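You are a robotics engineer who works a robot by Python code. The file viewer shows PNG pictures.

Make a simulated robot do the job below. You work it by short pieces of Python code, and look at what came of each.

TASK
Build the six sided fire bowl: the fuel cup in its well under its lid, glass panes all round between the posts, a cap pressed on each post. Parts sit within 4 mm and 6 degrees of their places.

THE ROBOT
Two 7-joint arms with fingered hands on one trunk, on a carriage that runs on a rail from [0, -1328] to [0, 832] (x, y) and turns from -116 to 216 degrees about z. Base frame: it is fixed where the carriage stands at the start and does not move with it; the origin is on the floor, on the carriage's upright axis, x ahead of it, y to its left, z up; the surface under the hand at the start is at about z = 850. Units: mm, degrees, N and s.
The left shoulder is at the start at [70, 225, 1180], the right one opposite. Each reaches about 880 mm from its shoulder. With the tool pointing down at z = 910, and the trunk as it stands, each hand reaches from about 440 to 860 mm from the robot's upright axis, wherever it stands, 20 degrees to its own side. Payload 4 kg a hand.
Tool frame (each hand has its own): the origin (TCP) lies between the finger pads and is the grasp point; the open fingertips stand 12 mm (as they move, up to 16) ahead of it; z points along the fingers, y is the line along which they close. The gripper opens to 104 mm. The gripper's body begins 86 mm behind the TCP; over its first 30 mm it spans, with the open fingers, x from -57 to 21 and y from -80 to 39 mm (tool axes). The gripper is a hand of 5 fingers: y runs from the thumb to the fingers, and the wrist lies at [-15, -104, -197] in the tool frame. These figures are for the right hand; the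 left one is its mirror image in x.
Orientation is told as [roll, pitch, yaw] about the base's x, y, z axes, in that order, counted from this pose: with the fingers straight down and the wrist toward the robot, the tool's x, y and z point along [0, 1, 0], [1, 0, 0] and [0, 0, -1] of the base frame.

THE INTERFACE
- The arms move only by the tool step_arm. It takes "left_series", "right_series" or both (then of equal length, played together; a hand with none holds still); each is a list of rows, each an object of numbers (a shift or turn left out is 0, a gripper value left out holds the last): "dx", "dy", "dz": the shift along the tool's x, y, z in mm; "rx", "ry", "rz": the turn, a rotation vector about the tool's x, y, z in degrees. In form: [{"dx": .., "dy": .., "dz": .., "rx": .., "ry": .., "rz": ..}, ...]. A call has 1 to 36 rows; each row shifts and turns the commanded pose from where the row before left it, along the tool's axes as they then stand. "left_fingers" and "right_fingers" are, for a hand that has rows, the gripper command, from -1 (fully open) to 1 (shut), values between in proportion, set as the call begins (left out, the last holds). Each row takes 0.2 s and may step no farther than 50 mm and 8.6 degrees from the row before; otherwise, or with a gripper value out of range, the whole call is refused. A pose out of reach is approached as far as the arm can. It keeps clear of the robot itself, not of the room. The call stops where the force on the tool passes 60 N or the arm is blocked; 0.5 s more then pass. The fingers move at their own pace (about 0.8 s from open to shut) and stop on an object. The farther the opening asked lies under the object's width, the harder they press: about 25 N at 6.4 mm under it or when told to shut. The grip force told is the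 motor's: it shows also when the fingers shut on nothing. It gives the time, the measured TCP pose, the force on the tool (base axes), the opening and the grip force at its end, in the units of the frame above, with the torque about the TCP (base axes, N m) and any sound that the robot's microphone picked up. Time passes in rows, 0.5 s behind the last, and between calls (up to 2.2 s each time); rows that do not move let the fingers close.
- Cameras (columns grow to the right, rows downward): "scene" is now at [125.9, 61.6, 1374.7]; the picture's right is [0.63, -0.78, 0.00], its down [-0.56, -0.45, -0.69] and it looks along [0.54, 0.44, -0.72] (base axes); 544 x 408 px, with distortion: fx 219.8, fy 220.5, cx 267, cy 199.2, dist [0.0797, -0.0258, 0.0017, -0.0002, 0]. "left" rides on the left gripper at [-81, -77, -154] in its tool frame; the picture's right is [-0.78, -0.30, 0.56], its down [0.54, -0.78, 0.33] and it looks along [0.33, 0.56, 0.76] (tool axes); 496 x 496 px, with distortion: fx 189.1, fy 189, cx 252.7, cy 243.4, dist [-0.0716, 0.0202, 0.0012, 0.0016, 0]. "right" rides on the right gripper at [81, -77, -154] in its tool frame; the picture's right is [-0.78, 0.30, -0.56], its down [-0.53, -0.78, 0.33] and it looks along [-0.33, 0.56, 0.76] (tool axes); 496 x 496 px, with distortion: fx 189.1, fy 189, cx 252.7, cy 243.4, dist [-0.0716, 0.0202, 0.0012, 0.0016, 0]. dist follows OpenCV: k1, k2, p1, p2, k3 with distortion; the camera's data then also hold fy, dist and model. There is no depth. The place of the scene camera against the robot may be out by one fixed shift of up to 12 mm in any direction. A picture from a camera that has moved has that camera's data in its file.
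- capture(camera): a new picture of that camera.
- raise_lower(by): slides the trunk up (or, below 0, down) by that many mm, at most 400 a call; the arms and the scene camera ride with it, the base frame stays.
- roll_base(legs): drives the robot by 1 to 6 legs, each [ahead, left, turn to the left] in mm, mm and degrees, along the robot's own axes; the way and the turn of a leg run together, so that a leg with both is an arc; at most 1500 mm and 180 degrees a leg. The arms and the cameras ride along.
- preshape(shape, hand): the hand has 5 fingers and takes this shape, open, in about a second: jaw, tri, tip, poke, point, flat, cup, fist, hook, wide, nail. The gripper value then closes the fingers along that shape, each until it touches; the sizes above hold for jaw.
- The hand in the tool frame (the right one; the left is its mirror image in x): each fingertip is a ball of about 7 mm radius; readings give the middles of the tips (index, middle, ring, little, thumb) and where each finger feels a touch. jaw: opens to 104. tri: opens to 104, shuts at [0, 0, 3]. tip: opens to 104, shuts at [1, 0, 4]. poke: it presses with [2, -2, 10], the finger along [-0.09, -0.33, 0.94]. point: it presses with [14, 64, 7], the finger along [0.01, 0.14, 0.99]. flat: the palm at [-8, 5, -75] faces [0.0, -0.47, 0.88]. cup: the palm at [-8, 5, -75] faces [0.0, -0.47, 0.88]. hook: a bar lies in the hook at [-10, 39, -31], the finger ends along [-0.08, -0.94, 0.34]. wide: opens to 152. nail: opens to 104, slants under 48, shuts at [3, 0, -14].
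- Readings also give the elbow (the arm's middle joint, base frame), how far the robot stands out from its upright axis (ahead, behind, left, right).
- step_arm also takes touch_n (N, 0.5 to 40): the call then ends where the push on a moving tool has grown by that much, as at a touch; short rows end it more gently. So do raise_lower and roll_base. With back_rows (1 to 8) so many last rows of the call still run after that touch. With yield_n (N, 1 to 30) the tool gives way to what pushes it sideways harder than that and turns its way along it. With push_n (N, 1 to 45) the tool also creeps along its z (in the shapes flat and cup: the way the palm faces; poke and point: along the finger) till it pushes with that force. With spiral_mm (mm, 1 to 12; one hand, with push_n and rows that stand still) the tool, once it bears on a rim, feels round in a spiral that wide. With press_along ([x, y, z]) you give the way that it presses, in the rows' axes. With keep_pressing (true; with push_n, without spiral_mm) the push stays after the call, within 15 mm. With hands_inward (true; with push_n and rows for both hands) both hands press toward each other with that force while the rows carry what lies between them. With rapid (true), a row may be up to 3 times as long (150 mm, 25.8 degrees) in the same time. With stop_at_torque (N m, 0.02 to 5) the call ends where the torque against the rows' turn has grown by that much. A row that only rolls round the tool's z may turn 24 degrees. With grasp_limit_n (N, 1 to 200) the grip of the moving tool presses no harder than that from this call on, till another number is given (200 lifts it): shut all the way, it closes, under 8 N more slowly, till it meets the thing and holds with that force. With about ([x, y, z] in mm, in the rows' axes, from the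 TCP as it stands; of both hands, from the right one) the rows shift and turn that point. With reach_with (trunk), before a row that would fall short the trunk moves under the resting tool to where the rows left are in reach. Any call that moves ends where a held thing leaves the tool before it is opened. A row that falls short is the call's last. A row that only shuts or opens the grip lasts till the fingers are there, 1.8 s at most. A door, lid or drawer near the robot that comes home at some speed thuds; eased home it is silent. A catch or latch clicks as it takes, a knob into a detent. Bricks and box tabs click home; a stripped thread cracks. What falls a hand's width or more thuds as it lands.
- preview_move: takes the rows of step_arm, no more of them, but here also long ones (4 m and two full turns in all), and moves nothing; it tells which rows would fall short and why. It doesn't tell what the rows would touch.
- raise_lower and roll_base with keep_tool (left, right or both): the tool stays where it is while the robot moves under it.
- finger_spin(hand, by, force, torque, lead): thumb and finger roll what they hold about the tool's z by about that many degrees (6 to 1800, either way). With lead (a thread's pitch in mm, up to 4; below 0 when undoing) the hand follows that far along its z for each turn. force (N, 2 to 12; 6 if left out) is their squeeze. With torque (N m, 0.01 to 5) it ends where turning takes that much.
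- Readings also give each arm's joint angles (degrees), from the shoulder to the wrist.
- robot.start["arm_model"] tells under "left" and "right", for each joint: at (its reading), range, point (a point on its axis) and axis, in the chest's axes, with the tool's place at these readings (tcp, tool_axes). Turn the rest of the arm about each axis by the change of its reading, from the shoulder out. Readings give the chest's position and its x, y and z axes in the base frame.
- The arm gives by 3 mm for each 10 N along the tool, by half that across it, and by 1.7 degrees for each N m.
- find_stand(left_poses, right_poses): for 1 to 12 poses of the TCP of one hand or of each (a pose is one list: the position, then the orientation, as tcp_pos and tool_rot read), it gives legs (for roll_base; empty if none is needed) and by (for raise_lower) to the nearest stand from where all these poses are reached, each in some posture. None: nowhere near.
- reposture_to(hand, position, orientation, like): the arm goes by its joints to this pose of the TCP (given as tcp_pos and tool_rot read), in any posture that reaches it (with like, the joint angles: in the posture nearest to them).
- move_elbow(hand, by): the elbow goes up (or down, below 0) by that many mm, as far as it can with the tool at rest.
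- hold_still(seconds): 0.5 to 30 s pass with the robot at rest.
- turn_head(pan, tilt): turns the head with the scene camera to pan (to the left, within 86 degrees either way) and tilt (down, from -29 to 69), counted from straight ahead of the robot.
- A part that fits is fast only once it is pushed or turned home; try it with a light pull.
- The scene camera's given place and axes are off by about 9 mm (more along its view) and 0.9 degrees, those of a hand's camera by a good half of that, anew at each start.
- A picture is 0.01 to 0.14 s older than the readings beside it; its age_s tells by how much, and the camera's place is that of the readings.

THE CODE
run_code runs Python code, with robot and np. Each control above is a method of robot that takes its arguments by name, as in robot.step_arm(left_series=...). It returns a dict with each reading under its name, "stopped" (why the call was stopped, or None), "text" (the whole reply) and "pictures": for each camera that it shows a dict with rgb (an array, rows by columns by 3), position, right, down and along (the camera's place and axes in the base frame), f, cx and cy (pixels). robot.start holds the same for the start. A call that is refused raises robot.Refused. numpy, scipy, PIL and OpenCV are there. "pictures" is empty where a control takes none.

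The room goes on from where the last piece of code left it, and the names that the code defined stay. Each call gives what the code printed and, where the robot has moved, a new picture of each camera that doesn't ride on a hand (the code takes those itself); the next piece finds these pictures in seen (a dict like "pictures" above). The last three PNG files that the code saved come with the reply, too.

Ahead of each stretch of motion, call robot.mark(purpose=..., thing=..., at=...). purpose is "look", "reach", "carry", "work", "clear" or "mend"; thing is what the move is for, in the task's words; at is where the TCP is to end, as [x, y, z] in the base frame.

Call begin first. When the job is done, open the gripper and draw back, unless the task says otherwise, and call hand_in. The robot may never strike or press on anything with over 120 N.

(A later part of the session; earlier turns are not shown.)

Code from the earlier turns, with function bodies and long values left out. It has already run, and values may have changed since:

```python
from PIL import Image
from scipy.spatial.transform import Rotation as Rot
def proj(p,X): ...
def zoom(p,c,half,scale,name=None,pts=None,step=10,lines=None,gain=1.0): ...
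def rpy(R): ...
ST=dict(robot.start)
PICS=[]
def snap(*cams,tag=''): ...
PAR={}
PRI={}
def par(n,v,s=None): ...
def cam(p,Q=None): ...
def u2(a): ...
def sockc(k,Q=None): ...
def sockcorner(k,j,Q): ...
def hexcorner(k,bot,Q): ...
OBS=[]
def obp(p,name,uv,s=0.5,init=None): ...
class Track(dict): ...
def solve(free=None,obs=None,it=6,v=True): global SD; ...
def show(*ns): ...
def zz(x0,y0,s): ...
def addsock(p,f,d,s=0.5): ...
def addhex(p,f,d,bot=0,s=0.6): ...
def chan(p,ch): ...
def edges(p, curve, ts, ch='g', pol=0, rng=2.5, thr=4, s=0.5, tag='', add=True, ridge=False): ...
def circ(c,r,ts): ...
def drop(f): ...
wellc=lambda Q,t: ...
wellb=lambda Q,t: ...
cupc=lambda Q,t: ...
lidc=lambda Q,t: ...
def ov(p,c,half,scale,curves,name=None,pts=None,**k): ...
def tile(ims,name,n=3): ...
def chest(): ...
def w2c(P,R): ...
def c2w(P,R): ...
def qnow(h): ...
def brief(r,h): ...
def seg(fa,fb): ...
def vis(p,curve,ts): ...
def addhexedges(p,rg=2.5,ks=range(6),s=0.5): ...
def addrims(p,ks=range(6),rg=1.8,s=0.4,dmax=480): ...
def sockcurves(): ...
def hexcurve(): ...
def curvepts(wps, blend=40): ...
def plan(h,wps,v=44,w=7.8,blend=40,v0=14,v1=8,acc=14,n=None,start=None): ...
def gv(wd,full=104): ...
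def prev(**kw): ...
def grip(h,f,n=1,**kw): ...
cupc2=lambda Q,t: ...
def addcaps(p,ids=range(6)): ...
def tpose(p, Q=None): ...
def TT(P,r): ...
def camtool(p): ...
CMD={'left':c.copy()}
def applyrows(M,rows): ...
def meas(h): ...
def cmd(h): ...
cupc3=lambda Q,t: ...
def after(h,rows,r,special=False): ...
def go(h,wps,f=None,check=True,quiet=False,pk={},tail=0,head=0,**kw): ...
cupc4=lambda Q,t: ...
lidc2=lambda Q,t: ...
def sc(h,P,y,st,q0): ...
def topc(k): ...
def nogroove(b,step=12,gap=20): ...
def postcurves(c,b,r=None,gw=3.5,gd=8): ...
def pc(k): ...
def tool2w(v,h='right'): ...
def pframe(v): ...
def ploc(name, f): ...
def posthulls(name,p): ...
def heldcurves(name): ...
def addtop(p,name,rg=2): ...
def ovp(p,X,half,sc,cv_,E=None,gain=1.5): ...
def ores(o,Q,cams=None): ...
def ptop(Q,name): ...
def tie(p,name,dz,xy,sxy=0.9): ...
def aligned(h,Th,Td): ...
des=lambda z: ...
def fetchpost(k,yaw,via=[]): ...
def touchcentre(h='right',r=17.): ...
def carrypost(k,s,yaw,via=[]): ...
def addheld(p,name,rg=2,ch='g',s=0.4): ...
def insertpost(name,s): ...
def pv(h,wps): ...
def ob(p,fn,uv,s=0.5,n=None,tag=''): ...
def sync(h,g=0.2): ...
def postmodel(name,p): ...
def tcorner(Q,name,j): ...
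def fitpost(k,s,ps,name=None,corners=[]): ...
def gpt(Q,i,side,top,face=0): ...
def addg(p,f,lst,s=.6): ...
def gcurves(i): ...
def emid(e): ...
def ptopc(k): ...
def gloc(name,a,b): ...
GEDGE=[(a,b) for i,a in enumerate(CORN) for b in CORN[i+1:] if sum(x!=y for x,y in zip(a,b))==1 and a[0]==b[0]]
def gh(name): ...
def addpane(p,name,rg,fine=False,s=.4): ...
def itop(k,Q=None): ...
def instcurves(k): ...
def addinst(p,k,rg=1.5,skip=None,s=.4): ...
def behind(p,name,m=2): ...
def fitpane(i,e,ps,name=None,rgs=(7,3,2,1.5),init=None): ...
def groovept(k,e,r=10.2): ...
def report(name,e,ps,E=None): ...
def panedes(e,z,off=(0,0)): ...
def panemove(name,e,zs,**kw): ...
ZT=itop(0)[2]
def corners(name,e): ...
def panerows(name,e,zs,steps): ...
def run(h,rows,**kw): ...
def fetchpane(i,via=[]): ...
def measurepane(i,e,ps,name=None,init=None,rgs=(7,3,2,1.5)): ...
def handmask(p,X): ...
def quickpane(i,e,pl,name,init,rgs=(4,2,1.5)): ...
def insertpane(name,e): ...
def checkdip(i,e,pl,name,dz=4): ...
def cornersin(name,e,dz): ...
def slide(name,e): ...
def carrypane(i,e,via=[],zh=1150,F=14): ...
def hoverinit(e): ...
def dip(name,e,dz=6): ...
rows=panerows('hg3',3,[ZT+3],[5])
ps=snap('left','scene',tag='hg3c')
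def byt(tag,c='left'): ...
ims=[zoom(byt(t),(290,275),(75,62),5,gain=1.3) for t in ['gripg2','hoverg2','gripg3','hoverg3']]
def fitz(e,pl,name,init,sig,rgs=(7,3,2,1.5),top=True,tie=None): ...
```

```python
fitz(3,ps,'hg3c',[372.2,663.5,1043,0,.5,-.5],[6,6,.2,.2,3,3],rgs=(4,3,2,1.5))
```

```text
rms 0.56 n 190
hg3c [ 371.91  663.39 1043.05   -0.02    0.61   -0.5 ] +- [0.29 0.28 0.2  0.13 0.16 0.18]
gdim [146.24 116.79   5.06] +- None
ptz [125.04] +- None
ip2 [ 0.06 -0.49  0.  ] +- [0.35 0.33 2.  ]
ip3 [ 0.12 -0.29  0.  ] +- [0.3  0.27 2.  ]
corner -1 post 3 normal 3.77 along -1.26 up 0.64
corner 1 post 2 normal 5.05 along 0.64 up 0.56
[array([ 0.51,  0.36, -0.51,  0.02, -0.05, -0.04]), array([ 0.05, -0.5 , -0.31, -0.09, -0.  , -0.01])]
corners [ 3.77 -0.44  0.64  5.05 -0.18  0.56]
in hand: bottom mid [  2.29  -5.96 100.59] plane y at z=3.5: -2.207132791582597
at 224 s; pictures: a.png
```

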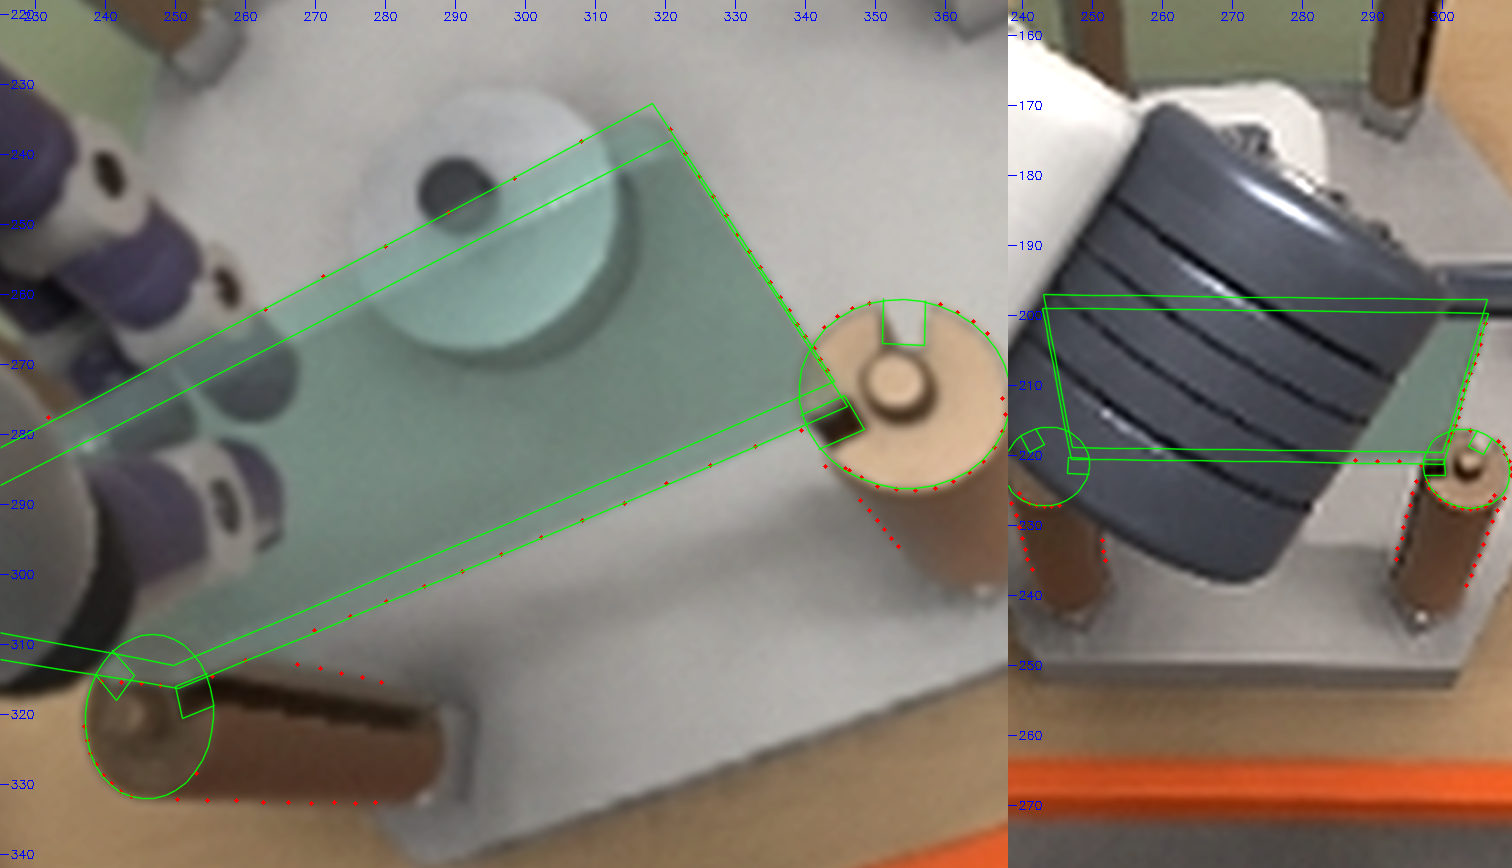

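```python
P,R=cmd('left');print(P)
des=panedes(3,ZT+3);print(des)
Th=TT(*pframe(PAR['hg3c']));Th[2,3]-=5.2   # where the pane would be at the commanded pose, unloaded
Pn,Rn=aligned('left',Th,TT(*pframe(des)));print(Pn,rpy(Rn))
robot.mark(purpose='mend',thing='glass pane',at=list(map(float,Pn)))
M=CMD['left'].copy();rows=[]
for Pq,Rq in[(P+[0,0,4.5],R),(P+[0,0,8],R),(Pn,Rn)]:
    N=TT(Pq,Rq);D=np.linalg.inv(M)@N;M=N
    rows.append(dict(zip(('dx','dy','dz','rx','ry','rz'),[round(float(a),3) for a in(*D[:3,3],*np.degrees(Rot.from_matrix(D[:3,:3]).as_rotvec()))])))
r=run('left',rows)
ps=snap('left','scene',tag='hg3d')
zb=ST['left_tcp_pos'][2]-101.2
fitz(3,ps,'hg3d',[des[0],des[1],zb,0,0,des[5]],[6,6,.6,2,3,3],rgs=(4,3,2,1.5))
```

```text
[ 374.22  664.61 1137.97]
[ 367.5   663.7  1045.96    0.      0.     -0.01]
[ 368.74  664.89 1146.1 ] [-1.57 -2.01  4.3 ]
t 225.3 stop: None | left [367.8, 664.8, 1146.3] [-1.6, -2.0, 4.3] F [-0.3, -0.1, -2.7] T [0.06, -0.03, -0.03] w 0.0 g 14.2
    left_fingertips: [[-9.3, 4.1, 4.2], [8.2, 6.8, 3.9], [25.3, -4.4, -65.8], [37.5, -5.6, -70.8], [0.2, -10.1, 3.0]]
    left_touch: [[-9.9, -0.4, 4.2], [9.2, 1.3, 4.4], -, -, [-1.4, -5.4, 2.8]]
    left_joint angles: [88.9, 12.0, -107.2, 132.9, 45.6, -101.3, 128.0]
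    left joints allow a turn about the tool's z of: [100.0, -50.0]
    meas-cmd [-0.94 -0.09  0.2 ] [-0.03  0.01 -0.  ]
rms 0.56 n 158
hg3d [ 368.18  662.45 1045.1    -0.18   -1.     -3.5 ] +- [0.32 0.33 0.56 0.19 0.17 0.2 ]
gdim [146.24 116.79   5.06] +- None
ptz [125.04] +- None
ip2 [-0.1  -0.04  0.  ] +- [0.36 0.37 2.  ]
ip3 [-0.03 -0.35  0.  ] +- [0.31 0.29 2.  ]
corner -1 post 3 normal -3.63 along -2.01 up 2.80
corner 1 post 2 normal 5.30 along -0.88 up 2.49
[array([ 1.04,  0.14, -0.45, -0.03, -0.09, -0.02]), array([ 0.03, -0.62, -0.24, -0.08, -0.03, -0.01])]
corners [-3.63 -1.19  2.8   5.3  -1.7   2.49]
in hand: bottom mid [  0.46  -3.33 101.17] plane y at z=3.5: -1.5964870789793344
at 225 s; pictures: scene, a.png
```

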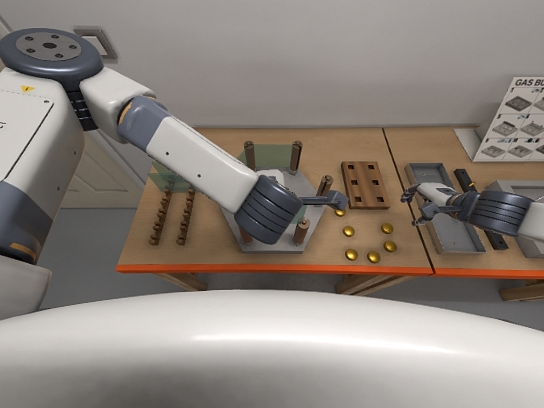

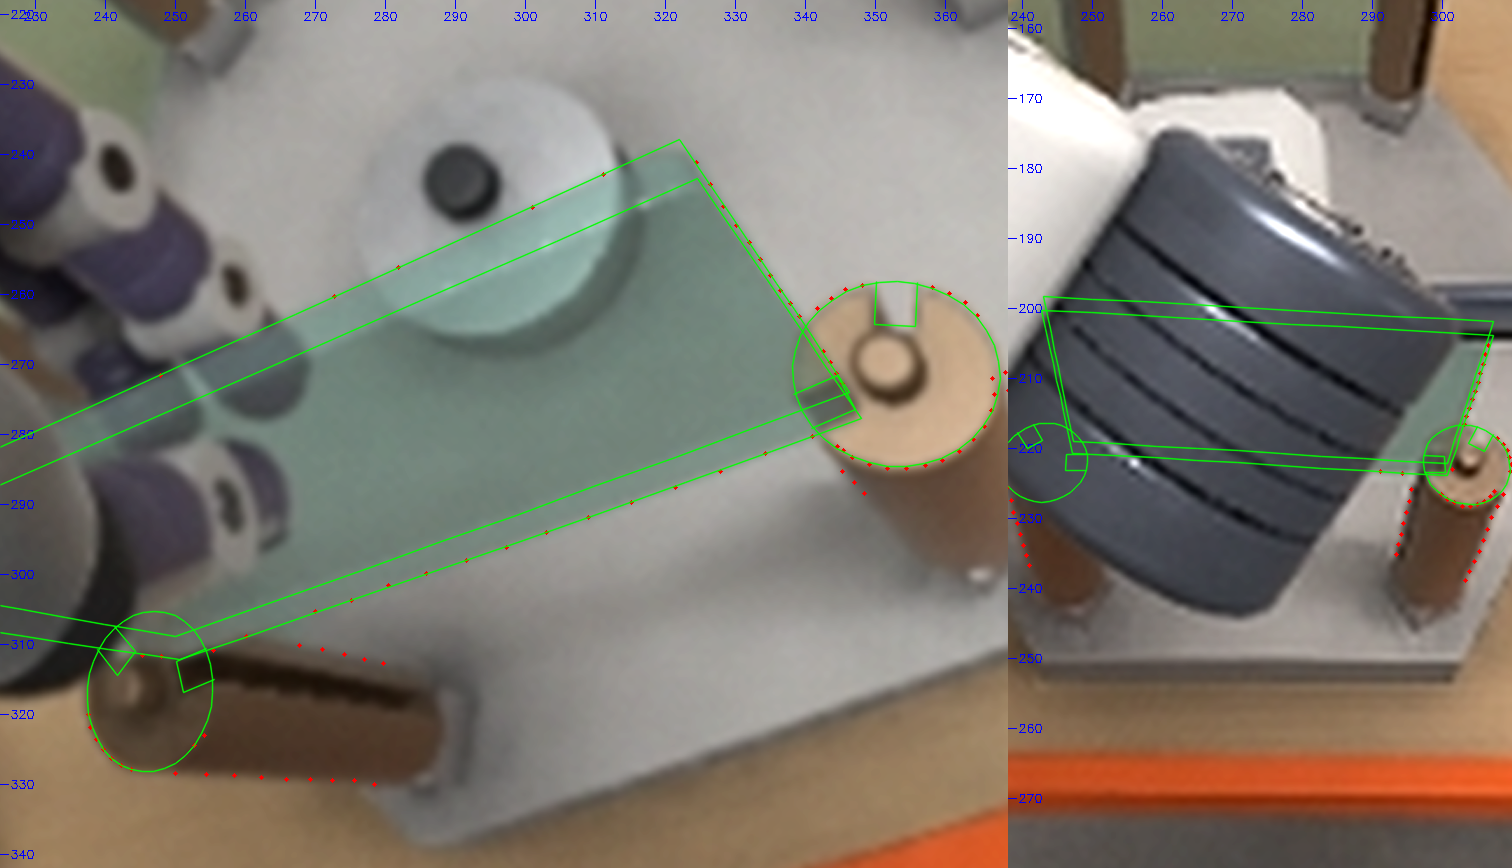

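```python
ps=snap('left','scene',tag='hg3e')
fitz(3,ps,'hg3e',list(PAR['hg3d']),[6,6,.6,2,3,3],rgs=(4,3,2,1.5))
```

```text
rms 0.65 n 160
hg3e [ 368.11  662.42 1045.23   -0.21   -1.03   -3.44] +- [0.32 0.32 0.56 0.18 0.18 0.2 ]
gdim [146.24 116.79   5.06] +- None
ptz [125.04] +- None
ip2 [-0.16 -0.    0.  ] +- [0.36 0.37 2.  ]
ip3 [-0.06 -0.28  0.  ] +- [0.31 0.28 2.  ]
corner -1 post 3 normal -3.59 along -2.12 up 2.97
corner 1 post 2 normal 5.20 along -0.95 up 2.58
[array([ 1.01,  0.16, -0.37, -0.03, -0.09, -0.03]), array([-0.  , -0.71, -0.33, -0.07, -0.03, -0.  ])]
corners [-3.59 -1.3   2.97  5.2  -1.77  2.58]
in hand: bottom mid [  0.42  -3.4  101.04] plane y at z=3.5: -1.7175933895086268
at 225 s; pictures: a.png
```

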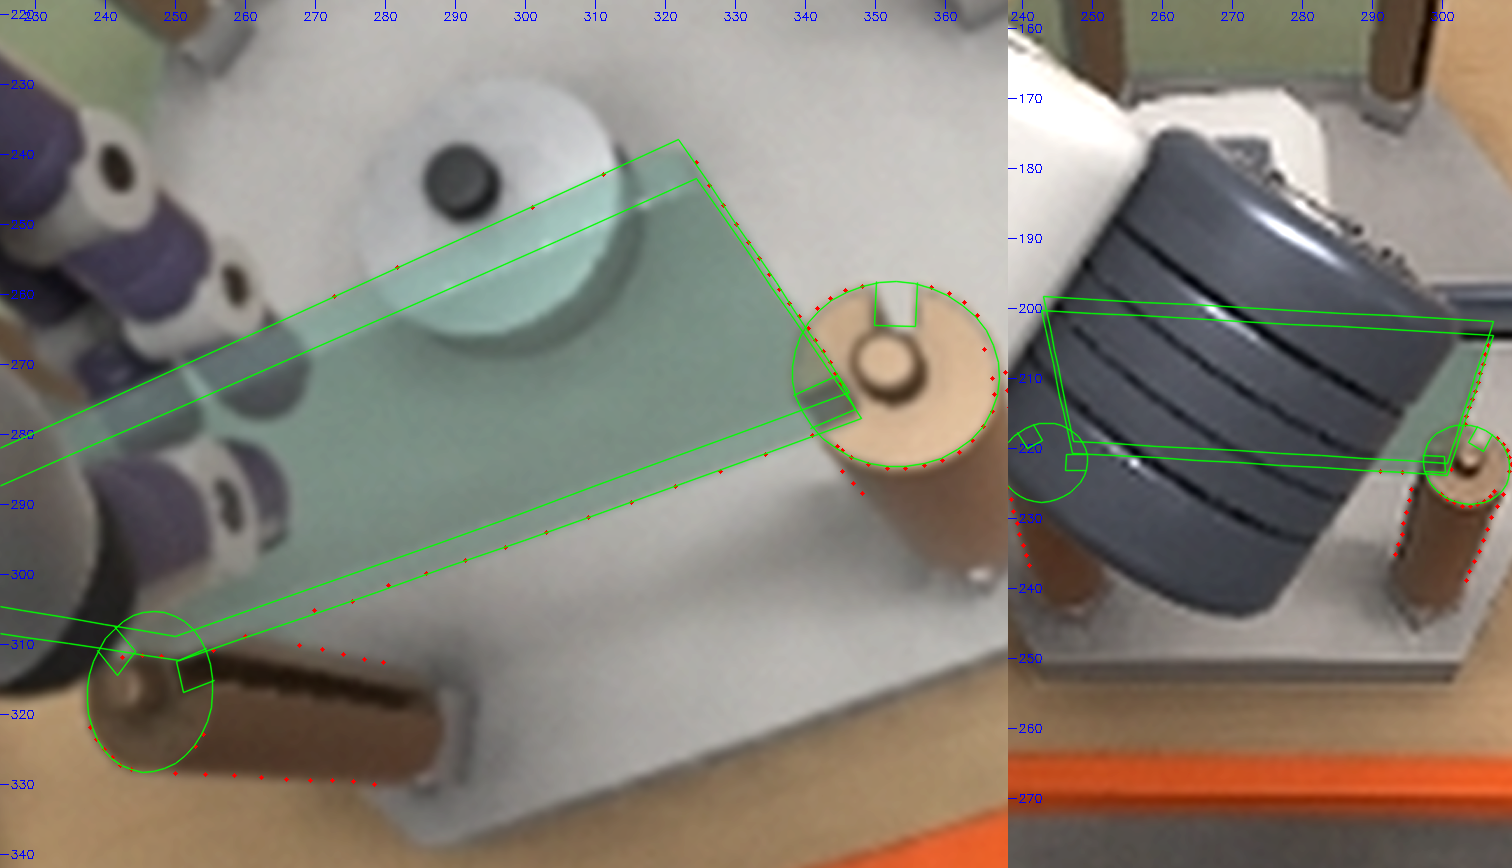

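```python
PAR['hg3e']=0.5*(PAR['hg3e']+PAR['hg3d'])
robot.mark(purpose='carry',thing='glass pane',at=[367,665,1026])
rows=panerows('hg3e',3,[1045.0],[5]);print(rows)
r=run('left',rows+[dict(dz=0)])
ps=snap('left','scene',tag='hg3f')
zb=ST['left_tcp_pos'][2]-101.2;des=panedes(3,zb)
fitz(3,ps,'hg3f',des,[6,6,.6,2,3,3],rgs=(4,3,2,1.5))
```

```text
[{'dx': 1.25, 'dy': 0.902, 'dz': 0.181, 'rx': 0.911, 'ry': 0.366, 'rz': -3.493}]
t 226.3 stop: None | left [370.0, 664.6, 1144.3] [-1.4, -0.9, 7.6] F [0.2, -0.2, -3.3] T [-0.02, 0.03, -0.02] w 0.0 g 14.1
    left_fingertips: [[-9.3, 4.1, 4.2], [8.2, 6.8, 3.9], [25.3, -4.4, -65.8], [37.5, -5.6, -70.8], [0.2, -10.1, 3.0]]
    left_touch: [[-10.6, 0.3, 3.9], [8.8, 2.1, 3.9], -, -, [-1.2, -4.8, 3.0]]
    left_joint angles: [88.1, 11.7, -105.9, 131.6, 47.9, -102.8, 129.5]
    left joints allow a turn about the tool's z of: [100.0, -50.0]
    meas-cmd [ 0.45 -1.6  -1.61] [-0.12  0.1  -0.18]
rms 0.65 n 175
hg3f [ 367.17  660.99 1043.12   -1.86    0.46   -0.64] +- [0.32 0.32 0.55 0.19 0.17 0.19]
gdim [146.24 116.79   5.06] +- None
ptz [125.04] +- None
ip2 [-0.    0.21  0.  ] +- [0.35 0.35 2.  ]
ip3 [ 0.13 -0.18  0.  ] +- [0.31 0.28 2.  ]
corner -1 post 3 normal -1.12 along -3.74 up 3.05
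corner 1 post 2 normal 0.53 along -2.51 up -1.72
[array([-0.71, -0.02, -0.73,  0.06,  0.1 , -0.03]), array([ 0.26, -0.41, -0.38, -0.12,  0.01,  0.04])]
corners [-1.12 -2.92  3.05  0.53 -3.33 -1.72]
in hand: bottom mid [ -0.74  -4.87 101.16] plane y at z=3.5: -2.136193667529597
at 226 s; pictures: scene, a.png
```

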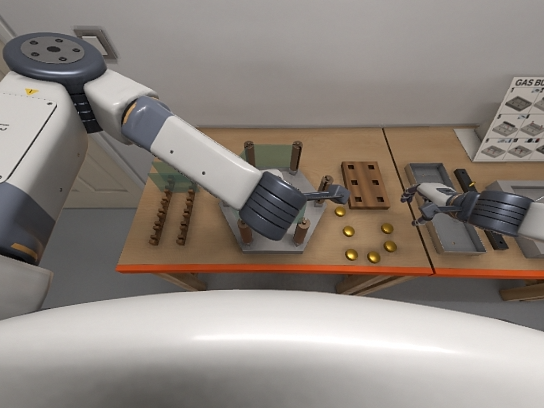

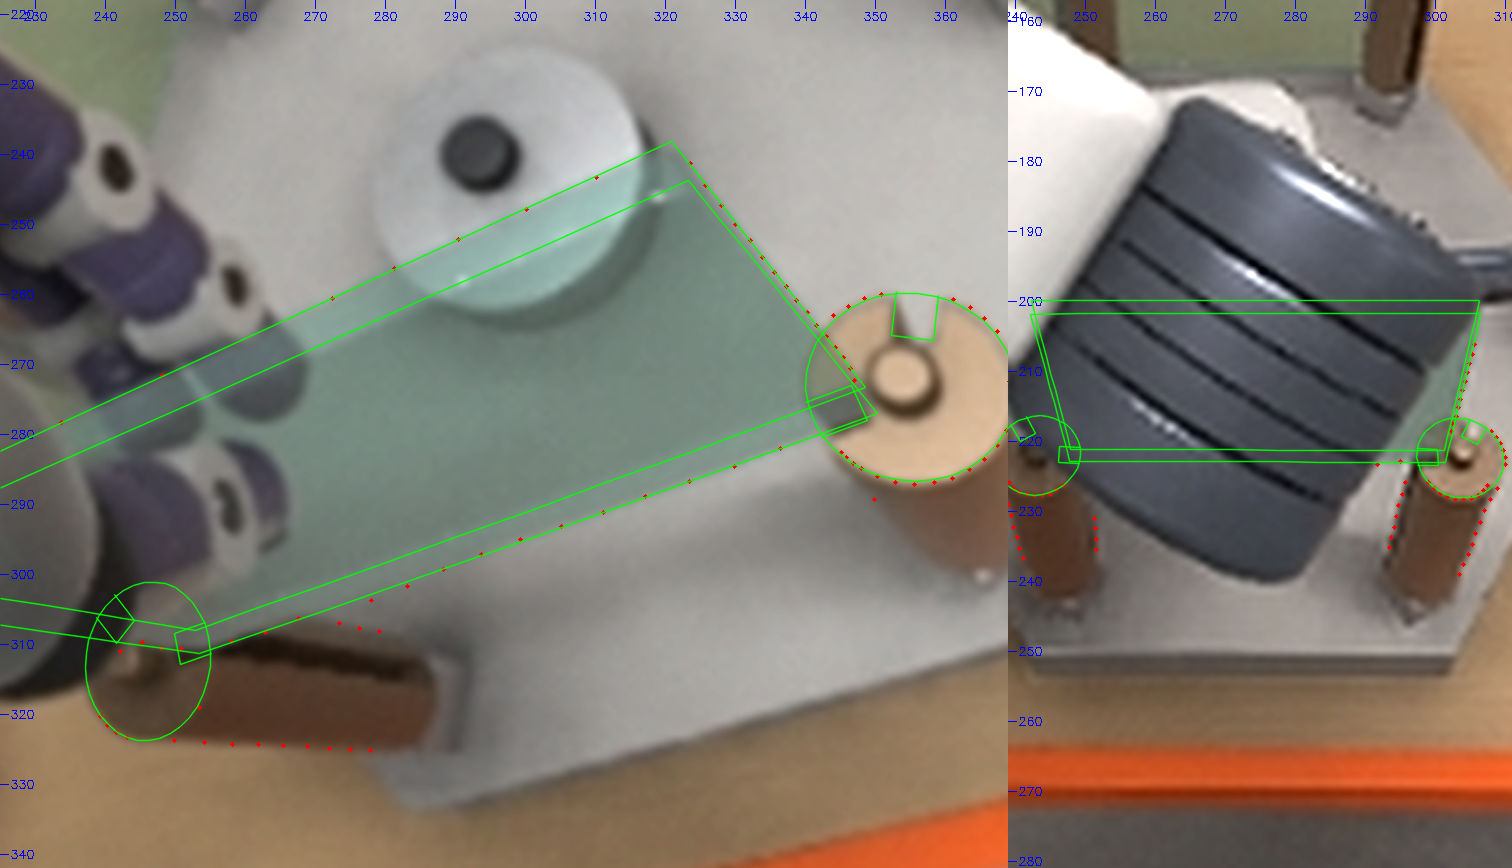

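```python
rows=panerows('hg3f',3,[1044.5],[5]);
M0=CMD['left'].copy()
rows=rows+[dict(dz=0)]
Rn=(TT(*pframe(panedes(3,1044.5)))@np.linalg.inv(TT(*pframe(PAR['hg3f'])))@CMD['left'])[:3,:3]
d=Rn.T@np.array([0,0,-3.])
rows+=[dict(dx=float(d[0]),dy=float(d[1]),dz=float(d[2]))]*2
print(rows)
r=run('left',rows,touch_n=3)
ps=snap('left','scene',tag='hg3g')
zb=ST['left_tcp_pos'][2]-101.2;des=panedes(3,zb)
fitz(3,ps,'hg3g',des,[6,6,.6,2,3,3],rgs=(4,3,2,1.5))
ks=(2,3);c=cam(ps[0]);gp=sorted([proj(c,groovept(k,3,12)) for k in ks],key=lambda u:-u[0])
Image.fromarray(np.hstack([zoom(ps[0],u,15,20,gain=1.5,step=5) for u in gp])).save('b.png')
```

```text
[{'dx': -0.159, 'dy': -0.547, 'dz': -1.516, 'rx': -0.712, 'ry': 1.799, 'rz': -0.606}, {'dz': 0}, {'dx': -0.025802135052858156, 'dy': -0.09015122829658151, 'dz': 2.998534142854355}, {'dx': -0.025802135052858156, 'dy': -0.09015122829658151, 'dz': 2.998534142854355}]
t 227.8 stop: stopped in row 4 (left hand): the force on the tool changed by as much as was asked; the commanded pose now lies on the row's line, as far along as the tool got | left [369.9, 664.5, 1144.5] [0.5, -1.8, 8.3] F [-0.4, 0.6, -2.1] T [0.0, -0.02, 0.01] w 0.0 g 13.2
    left_fingertips: [[-6.4, 3.7, 3.9], [8.1, 6.1, 4.0], [25.3, -4.4, -65.8], [37.5, -5.6, -70.8], [-0.1, -11.9, 3.6]]
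    left_touch: [[-6.5, -0.2, 4.4], [8.1, 0.7, 2.9], -, -, [0.0, -5.7, 4.0]]
    left_joint angles: [88.8, 9.7, -106.3, 130.8, 49.5, -104.7, 130.5]
    left joints allow a turn about the tool's z of: [100.0, -40.0]
    stopped in row 4 (left hand): the force on the tool changed by as much as was asked; the commanded pose now lies on the row's line, as far along as the tool got
    meas-cmd [ 0.9 -1.5  0. ] [ 0.02 -0.08 -0.08]
rms 0.84 n 173
hg3g [ 366.    664.84 1043.38    0.23    0.4     2.06] +- [0.33 0.33 0.56 0.21 0.18 0.19]
gdim [146.24 116.79   5.06] +- None
ptz [125.04] +- None
ip2 [0.09 0.25 0.  ] +- [0.36 0.34 2.  ]
ip3 [-0.11 -0.25  0.  ] +- [0.31 0.27 2.  ]
corner -1 post 3 normal 1.35 along 0.19 up 0.61
corner 1 post 2 normal -4.15 along 1.31 up 1.24
[array([ 0.84,  0.06, -0.31,  0.01, -0.1 , -0.03]), array([ 0.22, -0.58, -0.63, -0.11, -0.  ,  0.02])]
corners [ 1.35  1.01  0.61 -4.15  0.49  1.24]
in hand: bottom mid [  0.02  -6.98 100.96] plane y at z=3.5: -3.3009339813369176
at 228 s; pictures: scene, a.png, b.png
```

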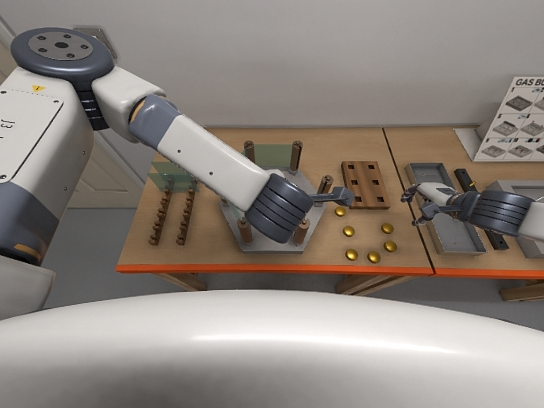

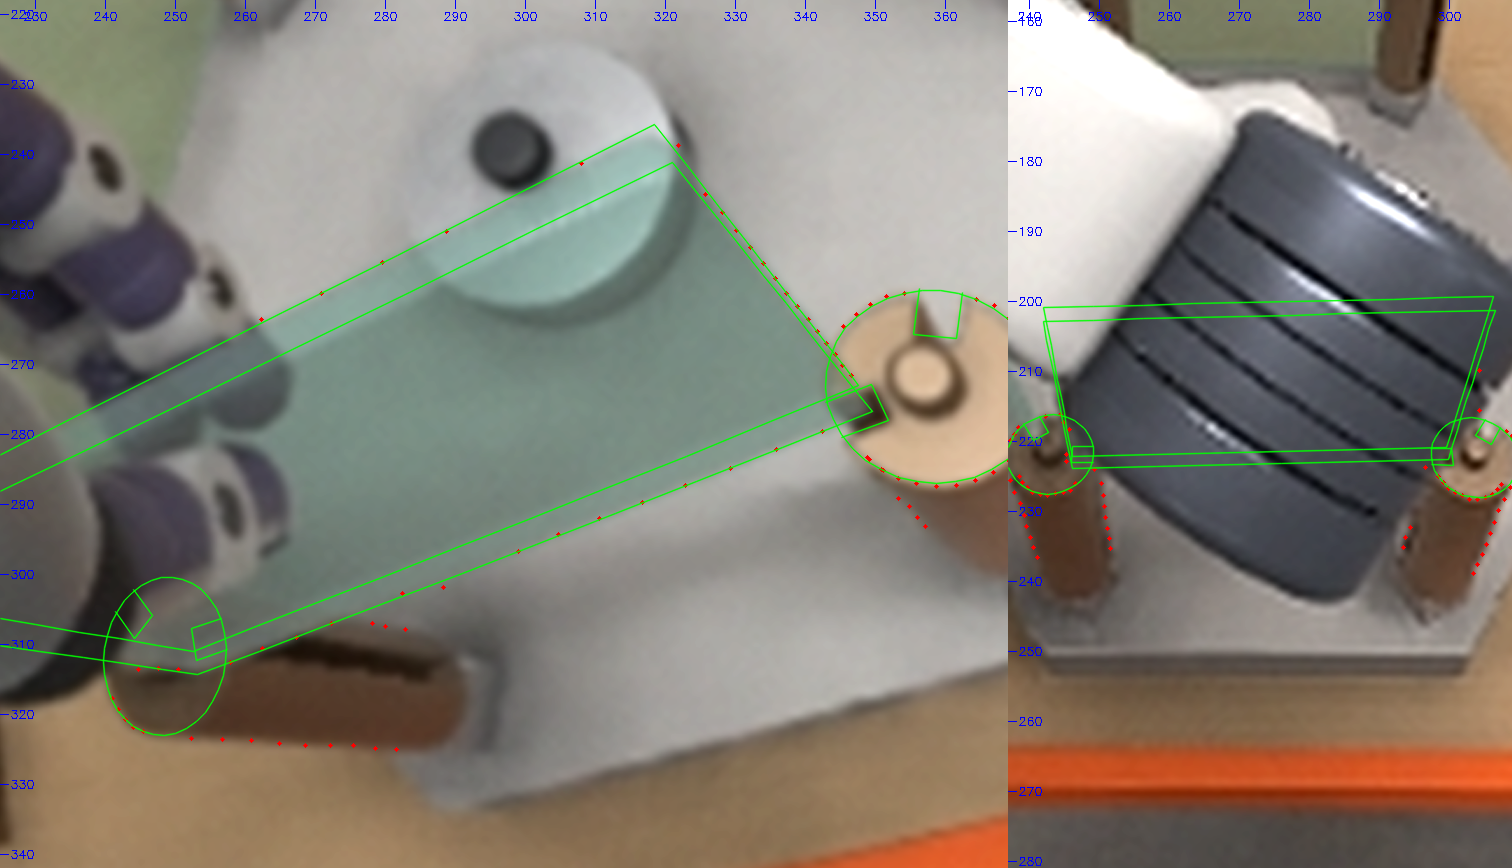

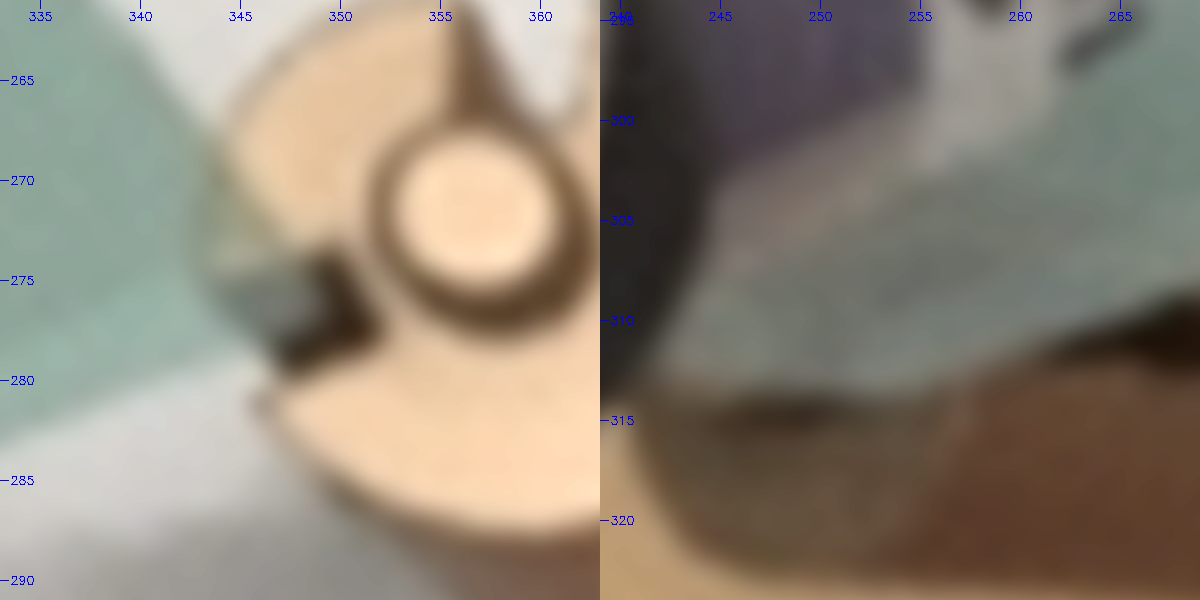

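```python
def redip(name,e,new,up=.8,dn=6,h=101.2):
    z0=PAR[name][2];T0=TT(*pframe(PAR[name]));M=CMD['left'].copy();rows=[]
    for z in[z0+up,None,z0+up-dn/3,z0+up-2*dn/3,z0+up-dn]:
        if z is None:rows.append(dict(dz=0));continue
        N=TT(*pframe(panedes(e,z)))@np.linalg.inv(T0)@CMD['left'];D=np.linalg.inv(M)@N;M=N
        rows.append(dict(zip(('dx','dy','dz','rx','ry','rz'),[round(float(a),3) for a in(*D[:3,3],*np.degrees(Rot.from_matrix(D[:3,:3]).as_rotvec()))])))
    run('left',rows,touch_n=3)
    return remeasure(e,new,h)
def remeasure(e,new,h=101.2,ps=None,rgs=(4,3,2,1.5),sc=True,init=None):
    ps=ps or snap('left','scene',tag=new)
    zb=ST['left_tcp_pos'][2]-h;des=panedes(e,zb)
    if init is not None:des=np.array([init[0],init[1],zb,*init[3:]])
    fitz(e,ps if sc else ps[:1],new,des,[6,6,.6,2,3,3],rgs=rgs)
    ks=((e-1)%6,e);c=cam(ps[0]);gp=sorted([proj(c,groovept(k,e,12)) for k in ks],key=lambda u:-u[0])
    Image.fromarray(np.hstack([zoom(ps[0],u,15,20,gain=1.5,step=5) for u in gp])).save('b.png');return ps
ps=redip('hg3g',3,'hg3h',dn=7)
```

```text
t 229.2 stop: stopped in row 5 (left hand): the force on the tool changed by as much as was asked; the commanded pose now lies on the row's line, as far along as the tool got | left [370.1, 664.5, 1145.8] [0.4, -2.2, 6.1] F [-0.6, 0.9, -2.3] T [0.0, -0.01, 0.01] w 0.0 g 14.1
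    left_fingertips: [[-8.3, 3.7, 3.4], [8.1, 6.1, 4.0], [25.3, -4.4, -65.8], [37.5, -5.6, -70.8], [-0.1, -11.9, 3.6]]
    left_touch: [[-7.9, 0.2, 4.0], [8.4, 0.8, 2.5], -, -, [-0.7, -5.2, 3.0]]
    left_joint angles: [89.2, 10.4, -106.9, 131.4, 47.9, -103.4, 128.7]
    left joints allow a turn about the tool's z of: [100.0, -50.0]
    stopped in row 5 (left hand): the force on the tool changed by as much as was asked; the commanded pose now lies on the row's line, as far along as the tool got
    meas-cmd [ 0.35 -1.07  0.49] [ 0.21 -0.09 -0.13]
rms 0.66 n 175
hg3h [ 369.79  663.27 1044.46   -0.81   -0.78    0.7 ] +- [0.33 0.32 0.56 0.2  0.18 0.19]
gdim [146.24 116.79   5.06] +- None
ptz [125.04] +- None
ip2 [0.12 0.44 0.  ] +- [0.35 0.34 2.  ]
ip3 [ 0.16 -0.32  0.  ] +- [0.3  0.27 2.  ]
corner -1 post 3 normal 3.14 along -1.35 up 3.05
corner 1 post 2 normal 1.33 along -0.42 up 0.96
[array([-0.06,  0.4 , -0.89, -0.01,  0.02, -0.06]), array([ 0.11, -0.91, -0.19, -0.08, -0.02,  0.02])]
corners [ 3.14 -0.53  3.05  1.33 -1.24  0.96]
in hand: bottom mid [ -1.9   -4.33 101.23] plane y at z=3.5: -1.7555848222248938
at 229 s; pictures: scene, a.png, b.png
```

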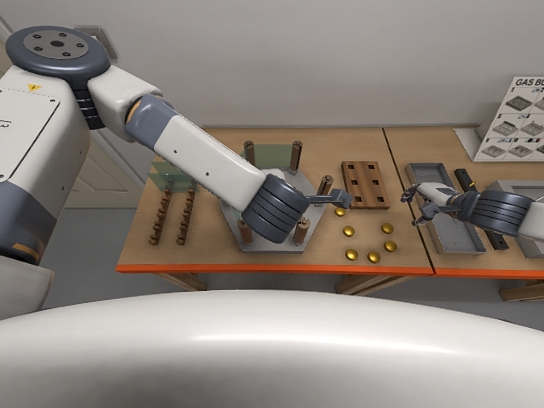

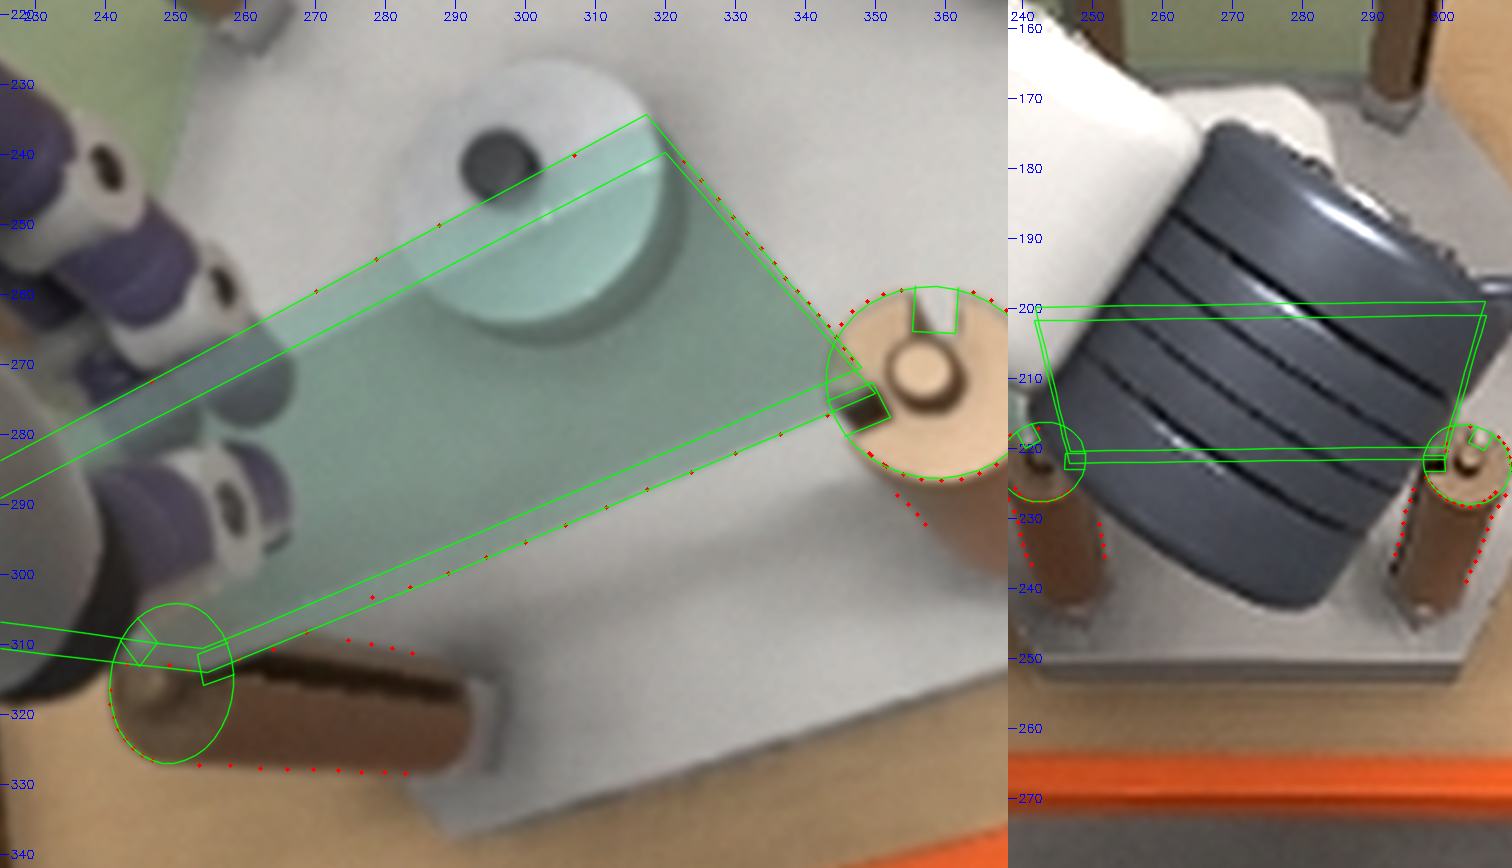

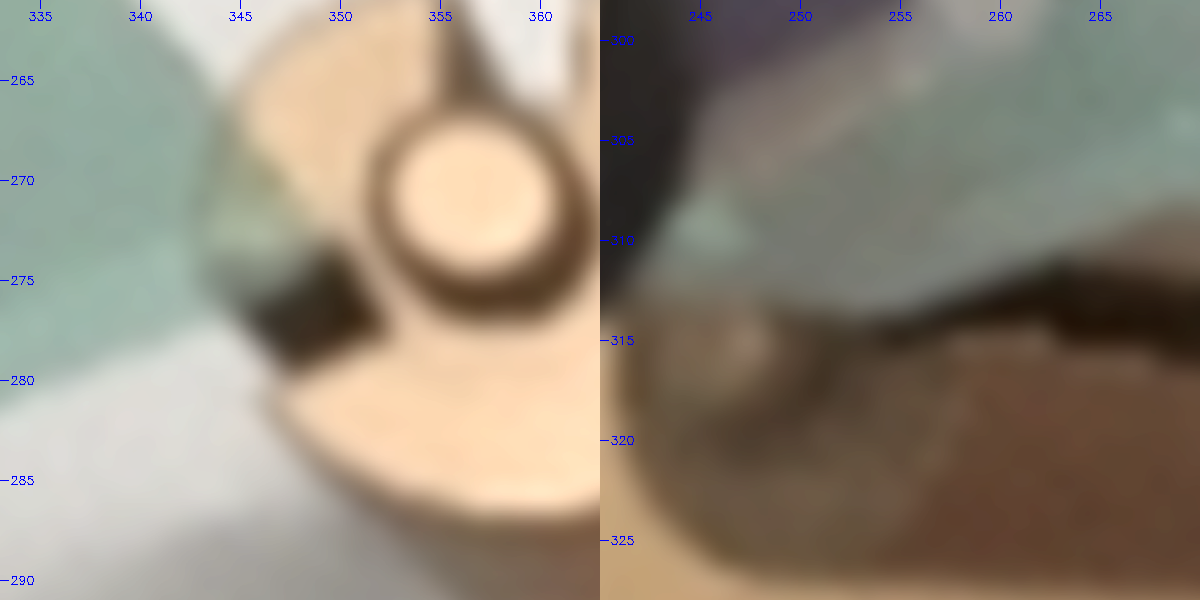

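```python
rows=panerows('hg3h',3,[1044.4],[5]);print(rows)
half=[{k:v/2 for k,v in rows[0].items()}]*2
r=run('left',half)
ps=remeasure(3,'hg3i',sc=False)
```

```text
[{'dx': -0.46, 'dy': -0.908, 'dz': 0.015, 'rx': 0.679, 'ry': 0.866, 'rz': 0.748}]
t 230.0 stop: None | left [369.9, 664.3, 1144.3] [0.9, -1.6, 5.6] F [0.3, -0.2, -2.7] T [-0.01, 0.01, 0.01] w 0.0 g 14.2
    left_fingertips: [[-8.3, 3.7, 3.4], [8.1, 6.1, 4.0], [25.3, -4.4, -65.8], [37.5, -5.6, -70.8], [-0.1, -11.9, 3.6]]
    left_touch: [[-8.4, -0.3, 4.5], [9.3, 1.1, 2.1], -, -, [-1.1, -5.9, 3.6]]
    left_joint angles: [89.2, 10.3, -106.6, 130.9, 48.7, -103.0, 127.6]
    left joints allow a turn about the tool's z of: [90.0, -50.0]
    meas-cmd [ 1.01 -0.71 -0.96] [-0.17 -0.22  0.1 ]
rms 0.69 n 93
hg3i [ 367.28  664.83 1043.15    0.66    0.02   -0.18] +- [0.34 0.37 0.57 0.2  0.18 0.2 ]
gdim [146.24 116.79   5.06] +- None
ptz [125.04] +- None
ip2 [0.06 0.11 0.  ] +- [0.4 0.4 2. ]
ip3 [-0.02 -0.3   0.  ] +- [0.34 0.31 2.  ]
corner -1 post 3 normal -0.31 along 0.18 up -0.14
corner 1 post 2 normal 0.01 along 1.48 up 1.53
[array([ 0.42, -0.07, -0.31, -0.03, -0.03, -0.03])]
corners [-0.3   1.   -0.14  0.01  0.65  1.53]
in hand: bottom mid [ -0.8   -5.38 101.04] plane y at z=3.5: -2.721243210410359
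at 230 s; pictures: scene, a.png, b.png
```

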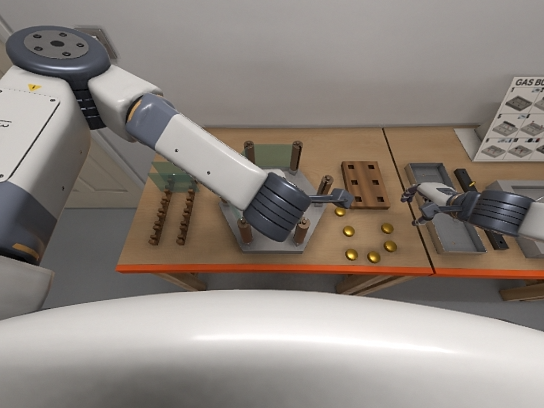

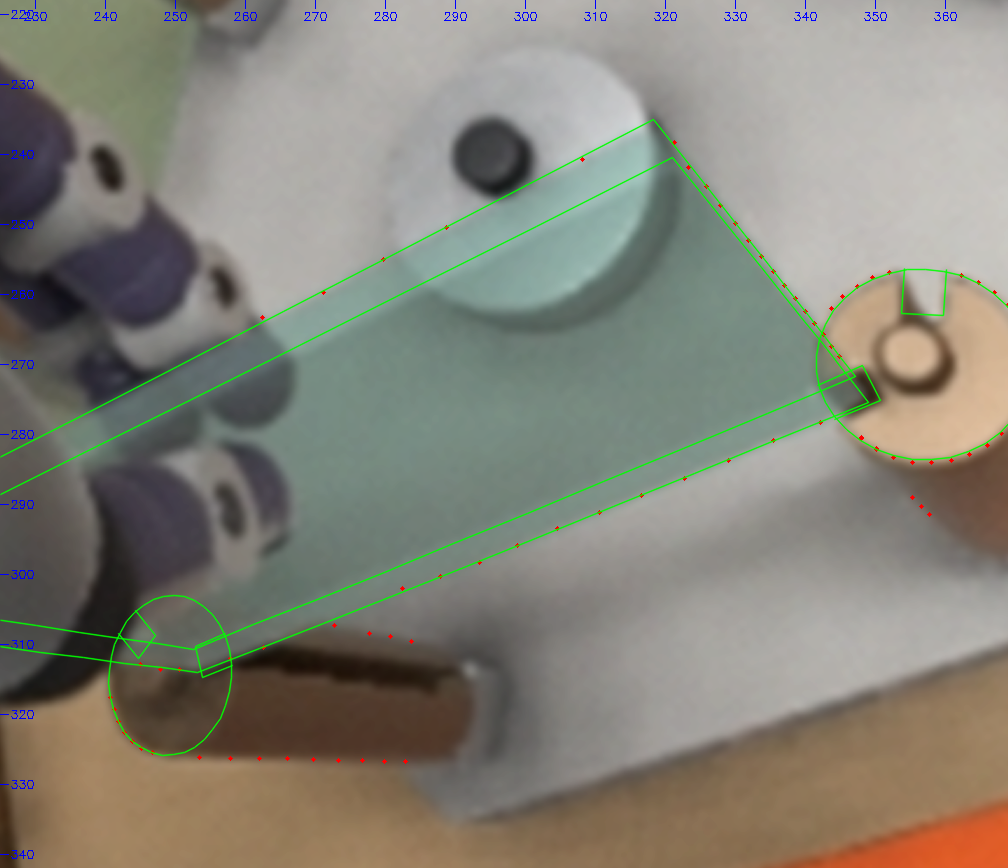

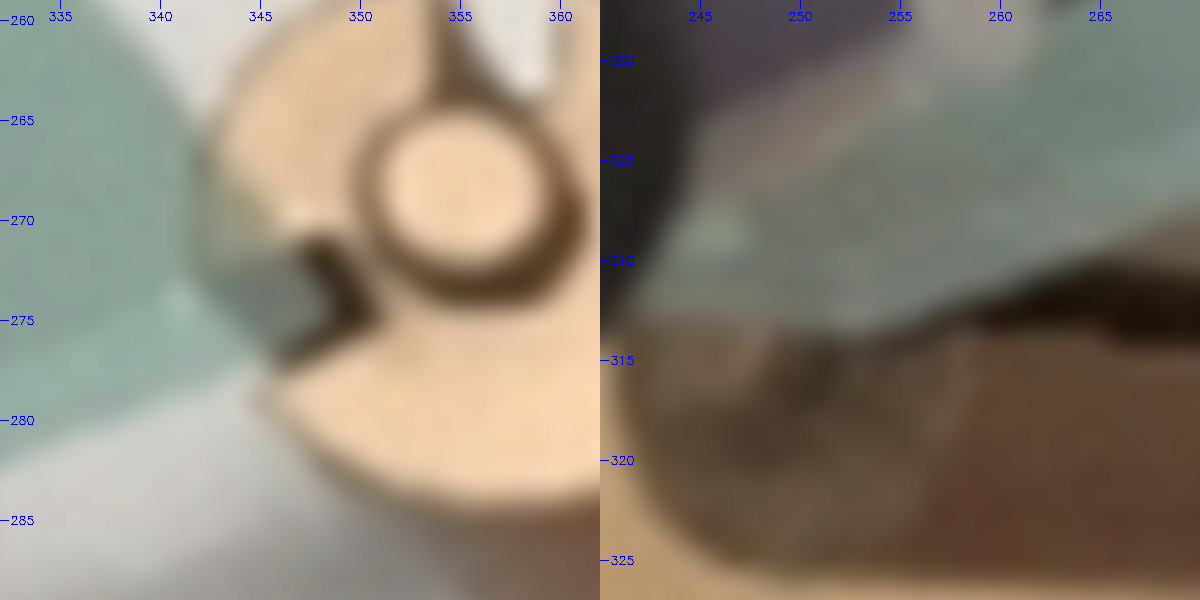

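```python
rows=panerows('hg3i',3,[1036],[2.5]);print(rows)
r=run('left',rows,touch_n=4)
ps=remeasure(3,'hg3j',sc=False);cornersin('hg3j',3,6)
```

```text
[{'dx': 0.288, 'dy': 0.073, 'dz': 2.4, 'rx': 0.041, 'ry': -0.652, 'rz': -0.14}, {'dx': -0.017, 'dy': -0.057, 'dz': 2.382, 'rx': -0.0, 'ry': -0.0, 'rz': -0.0}, {'dx': -0.017, 'dy': -0.057, 'dz': 2.382, 'rx': -0.0, 'ry': -0.0, 'rz': -0.0}]
t 230.9 stop: None | left [369.6, 664.3, 1137.3] [0.5, -1.5, 5.5] F [0.1, 0.0, -3.3] T [-0.01, 0.01, 0.01] w 0.0 g 14.2
    left_fingertips: [[-8.3, 3.7, 3.4], [8.1, 6.1, 4.0], [25.3, -4.4, -65.8], [37.5, -5.6, -70.8], [-0.1, -11.9, 3.6]]
    left_touch: [[-8.2, 0.2, 3.8], [9.0, 1.3, 3.6], -, -, [-0.3, -5.9, 2.6]]
    left_joint angles: [88.4, 10.6, -107.5, 131.0, 47.2, -102.5, 128.1]
    left joints allow a turn about the tool's z of: [100.0, -50.0]
    meas-cmd [ 0.61 -1.06 -0.8 ] [ 0.08 -0.13 -0.13]
rms 0.71 n 94
hg3j [ 367.19  664.85 1036.1     0.42    0.11   -0.16] +- [0.34 0.36 0.58 0.2  0.18 0.21]
gdim [146.24 116.79   5.06] +- None
ptz [125.04] +- None
ip2 [0.01 0.1  0.  ] +- [0.38 0.4  2.  ]
ip3 [ 0.08 -0.37  0.  ] +- [0.34 0.3  2.  ]
corner -1 post 3 normal -0.46 along 0.27 up -6.89
corner 1 post 2 normal -0.06 along 1.51 up -5.81
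[array([ 0.24,  0.28, -0.7 ,  0.02, -0.01, -0.05])]
corners [-0.46  1.09 -6.89 -0.06  0.69 -5.81]
in hand: bottom mid [ -0.1   -4.99 101.1 ] plane y at z=3.5: -2.328096610010685
in grooves: True [-0.46  1.09 -6.89 -0.06  0.69 -5.81]
at 231 s; pictures: scene, a.png, b.png
```

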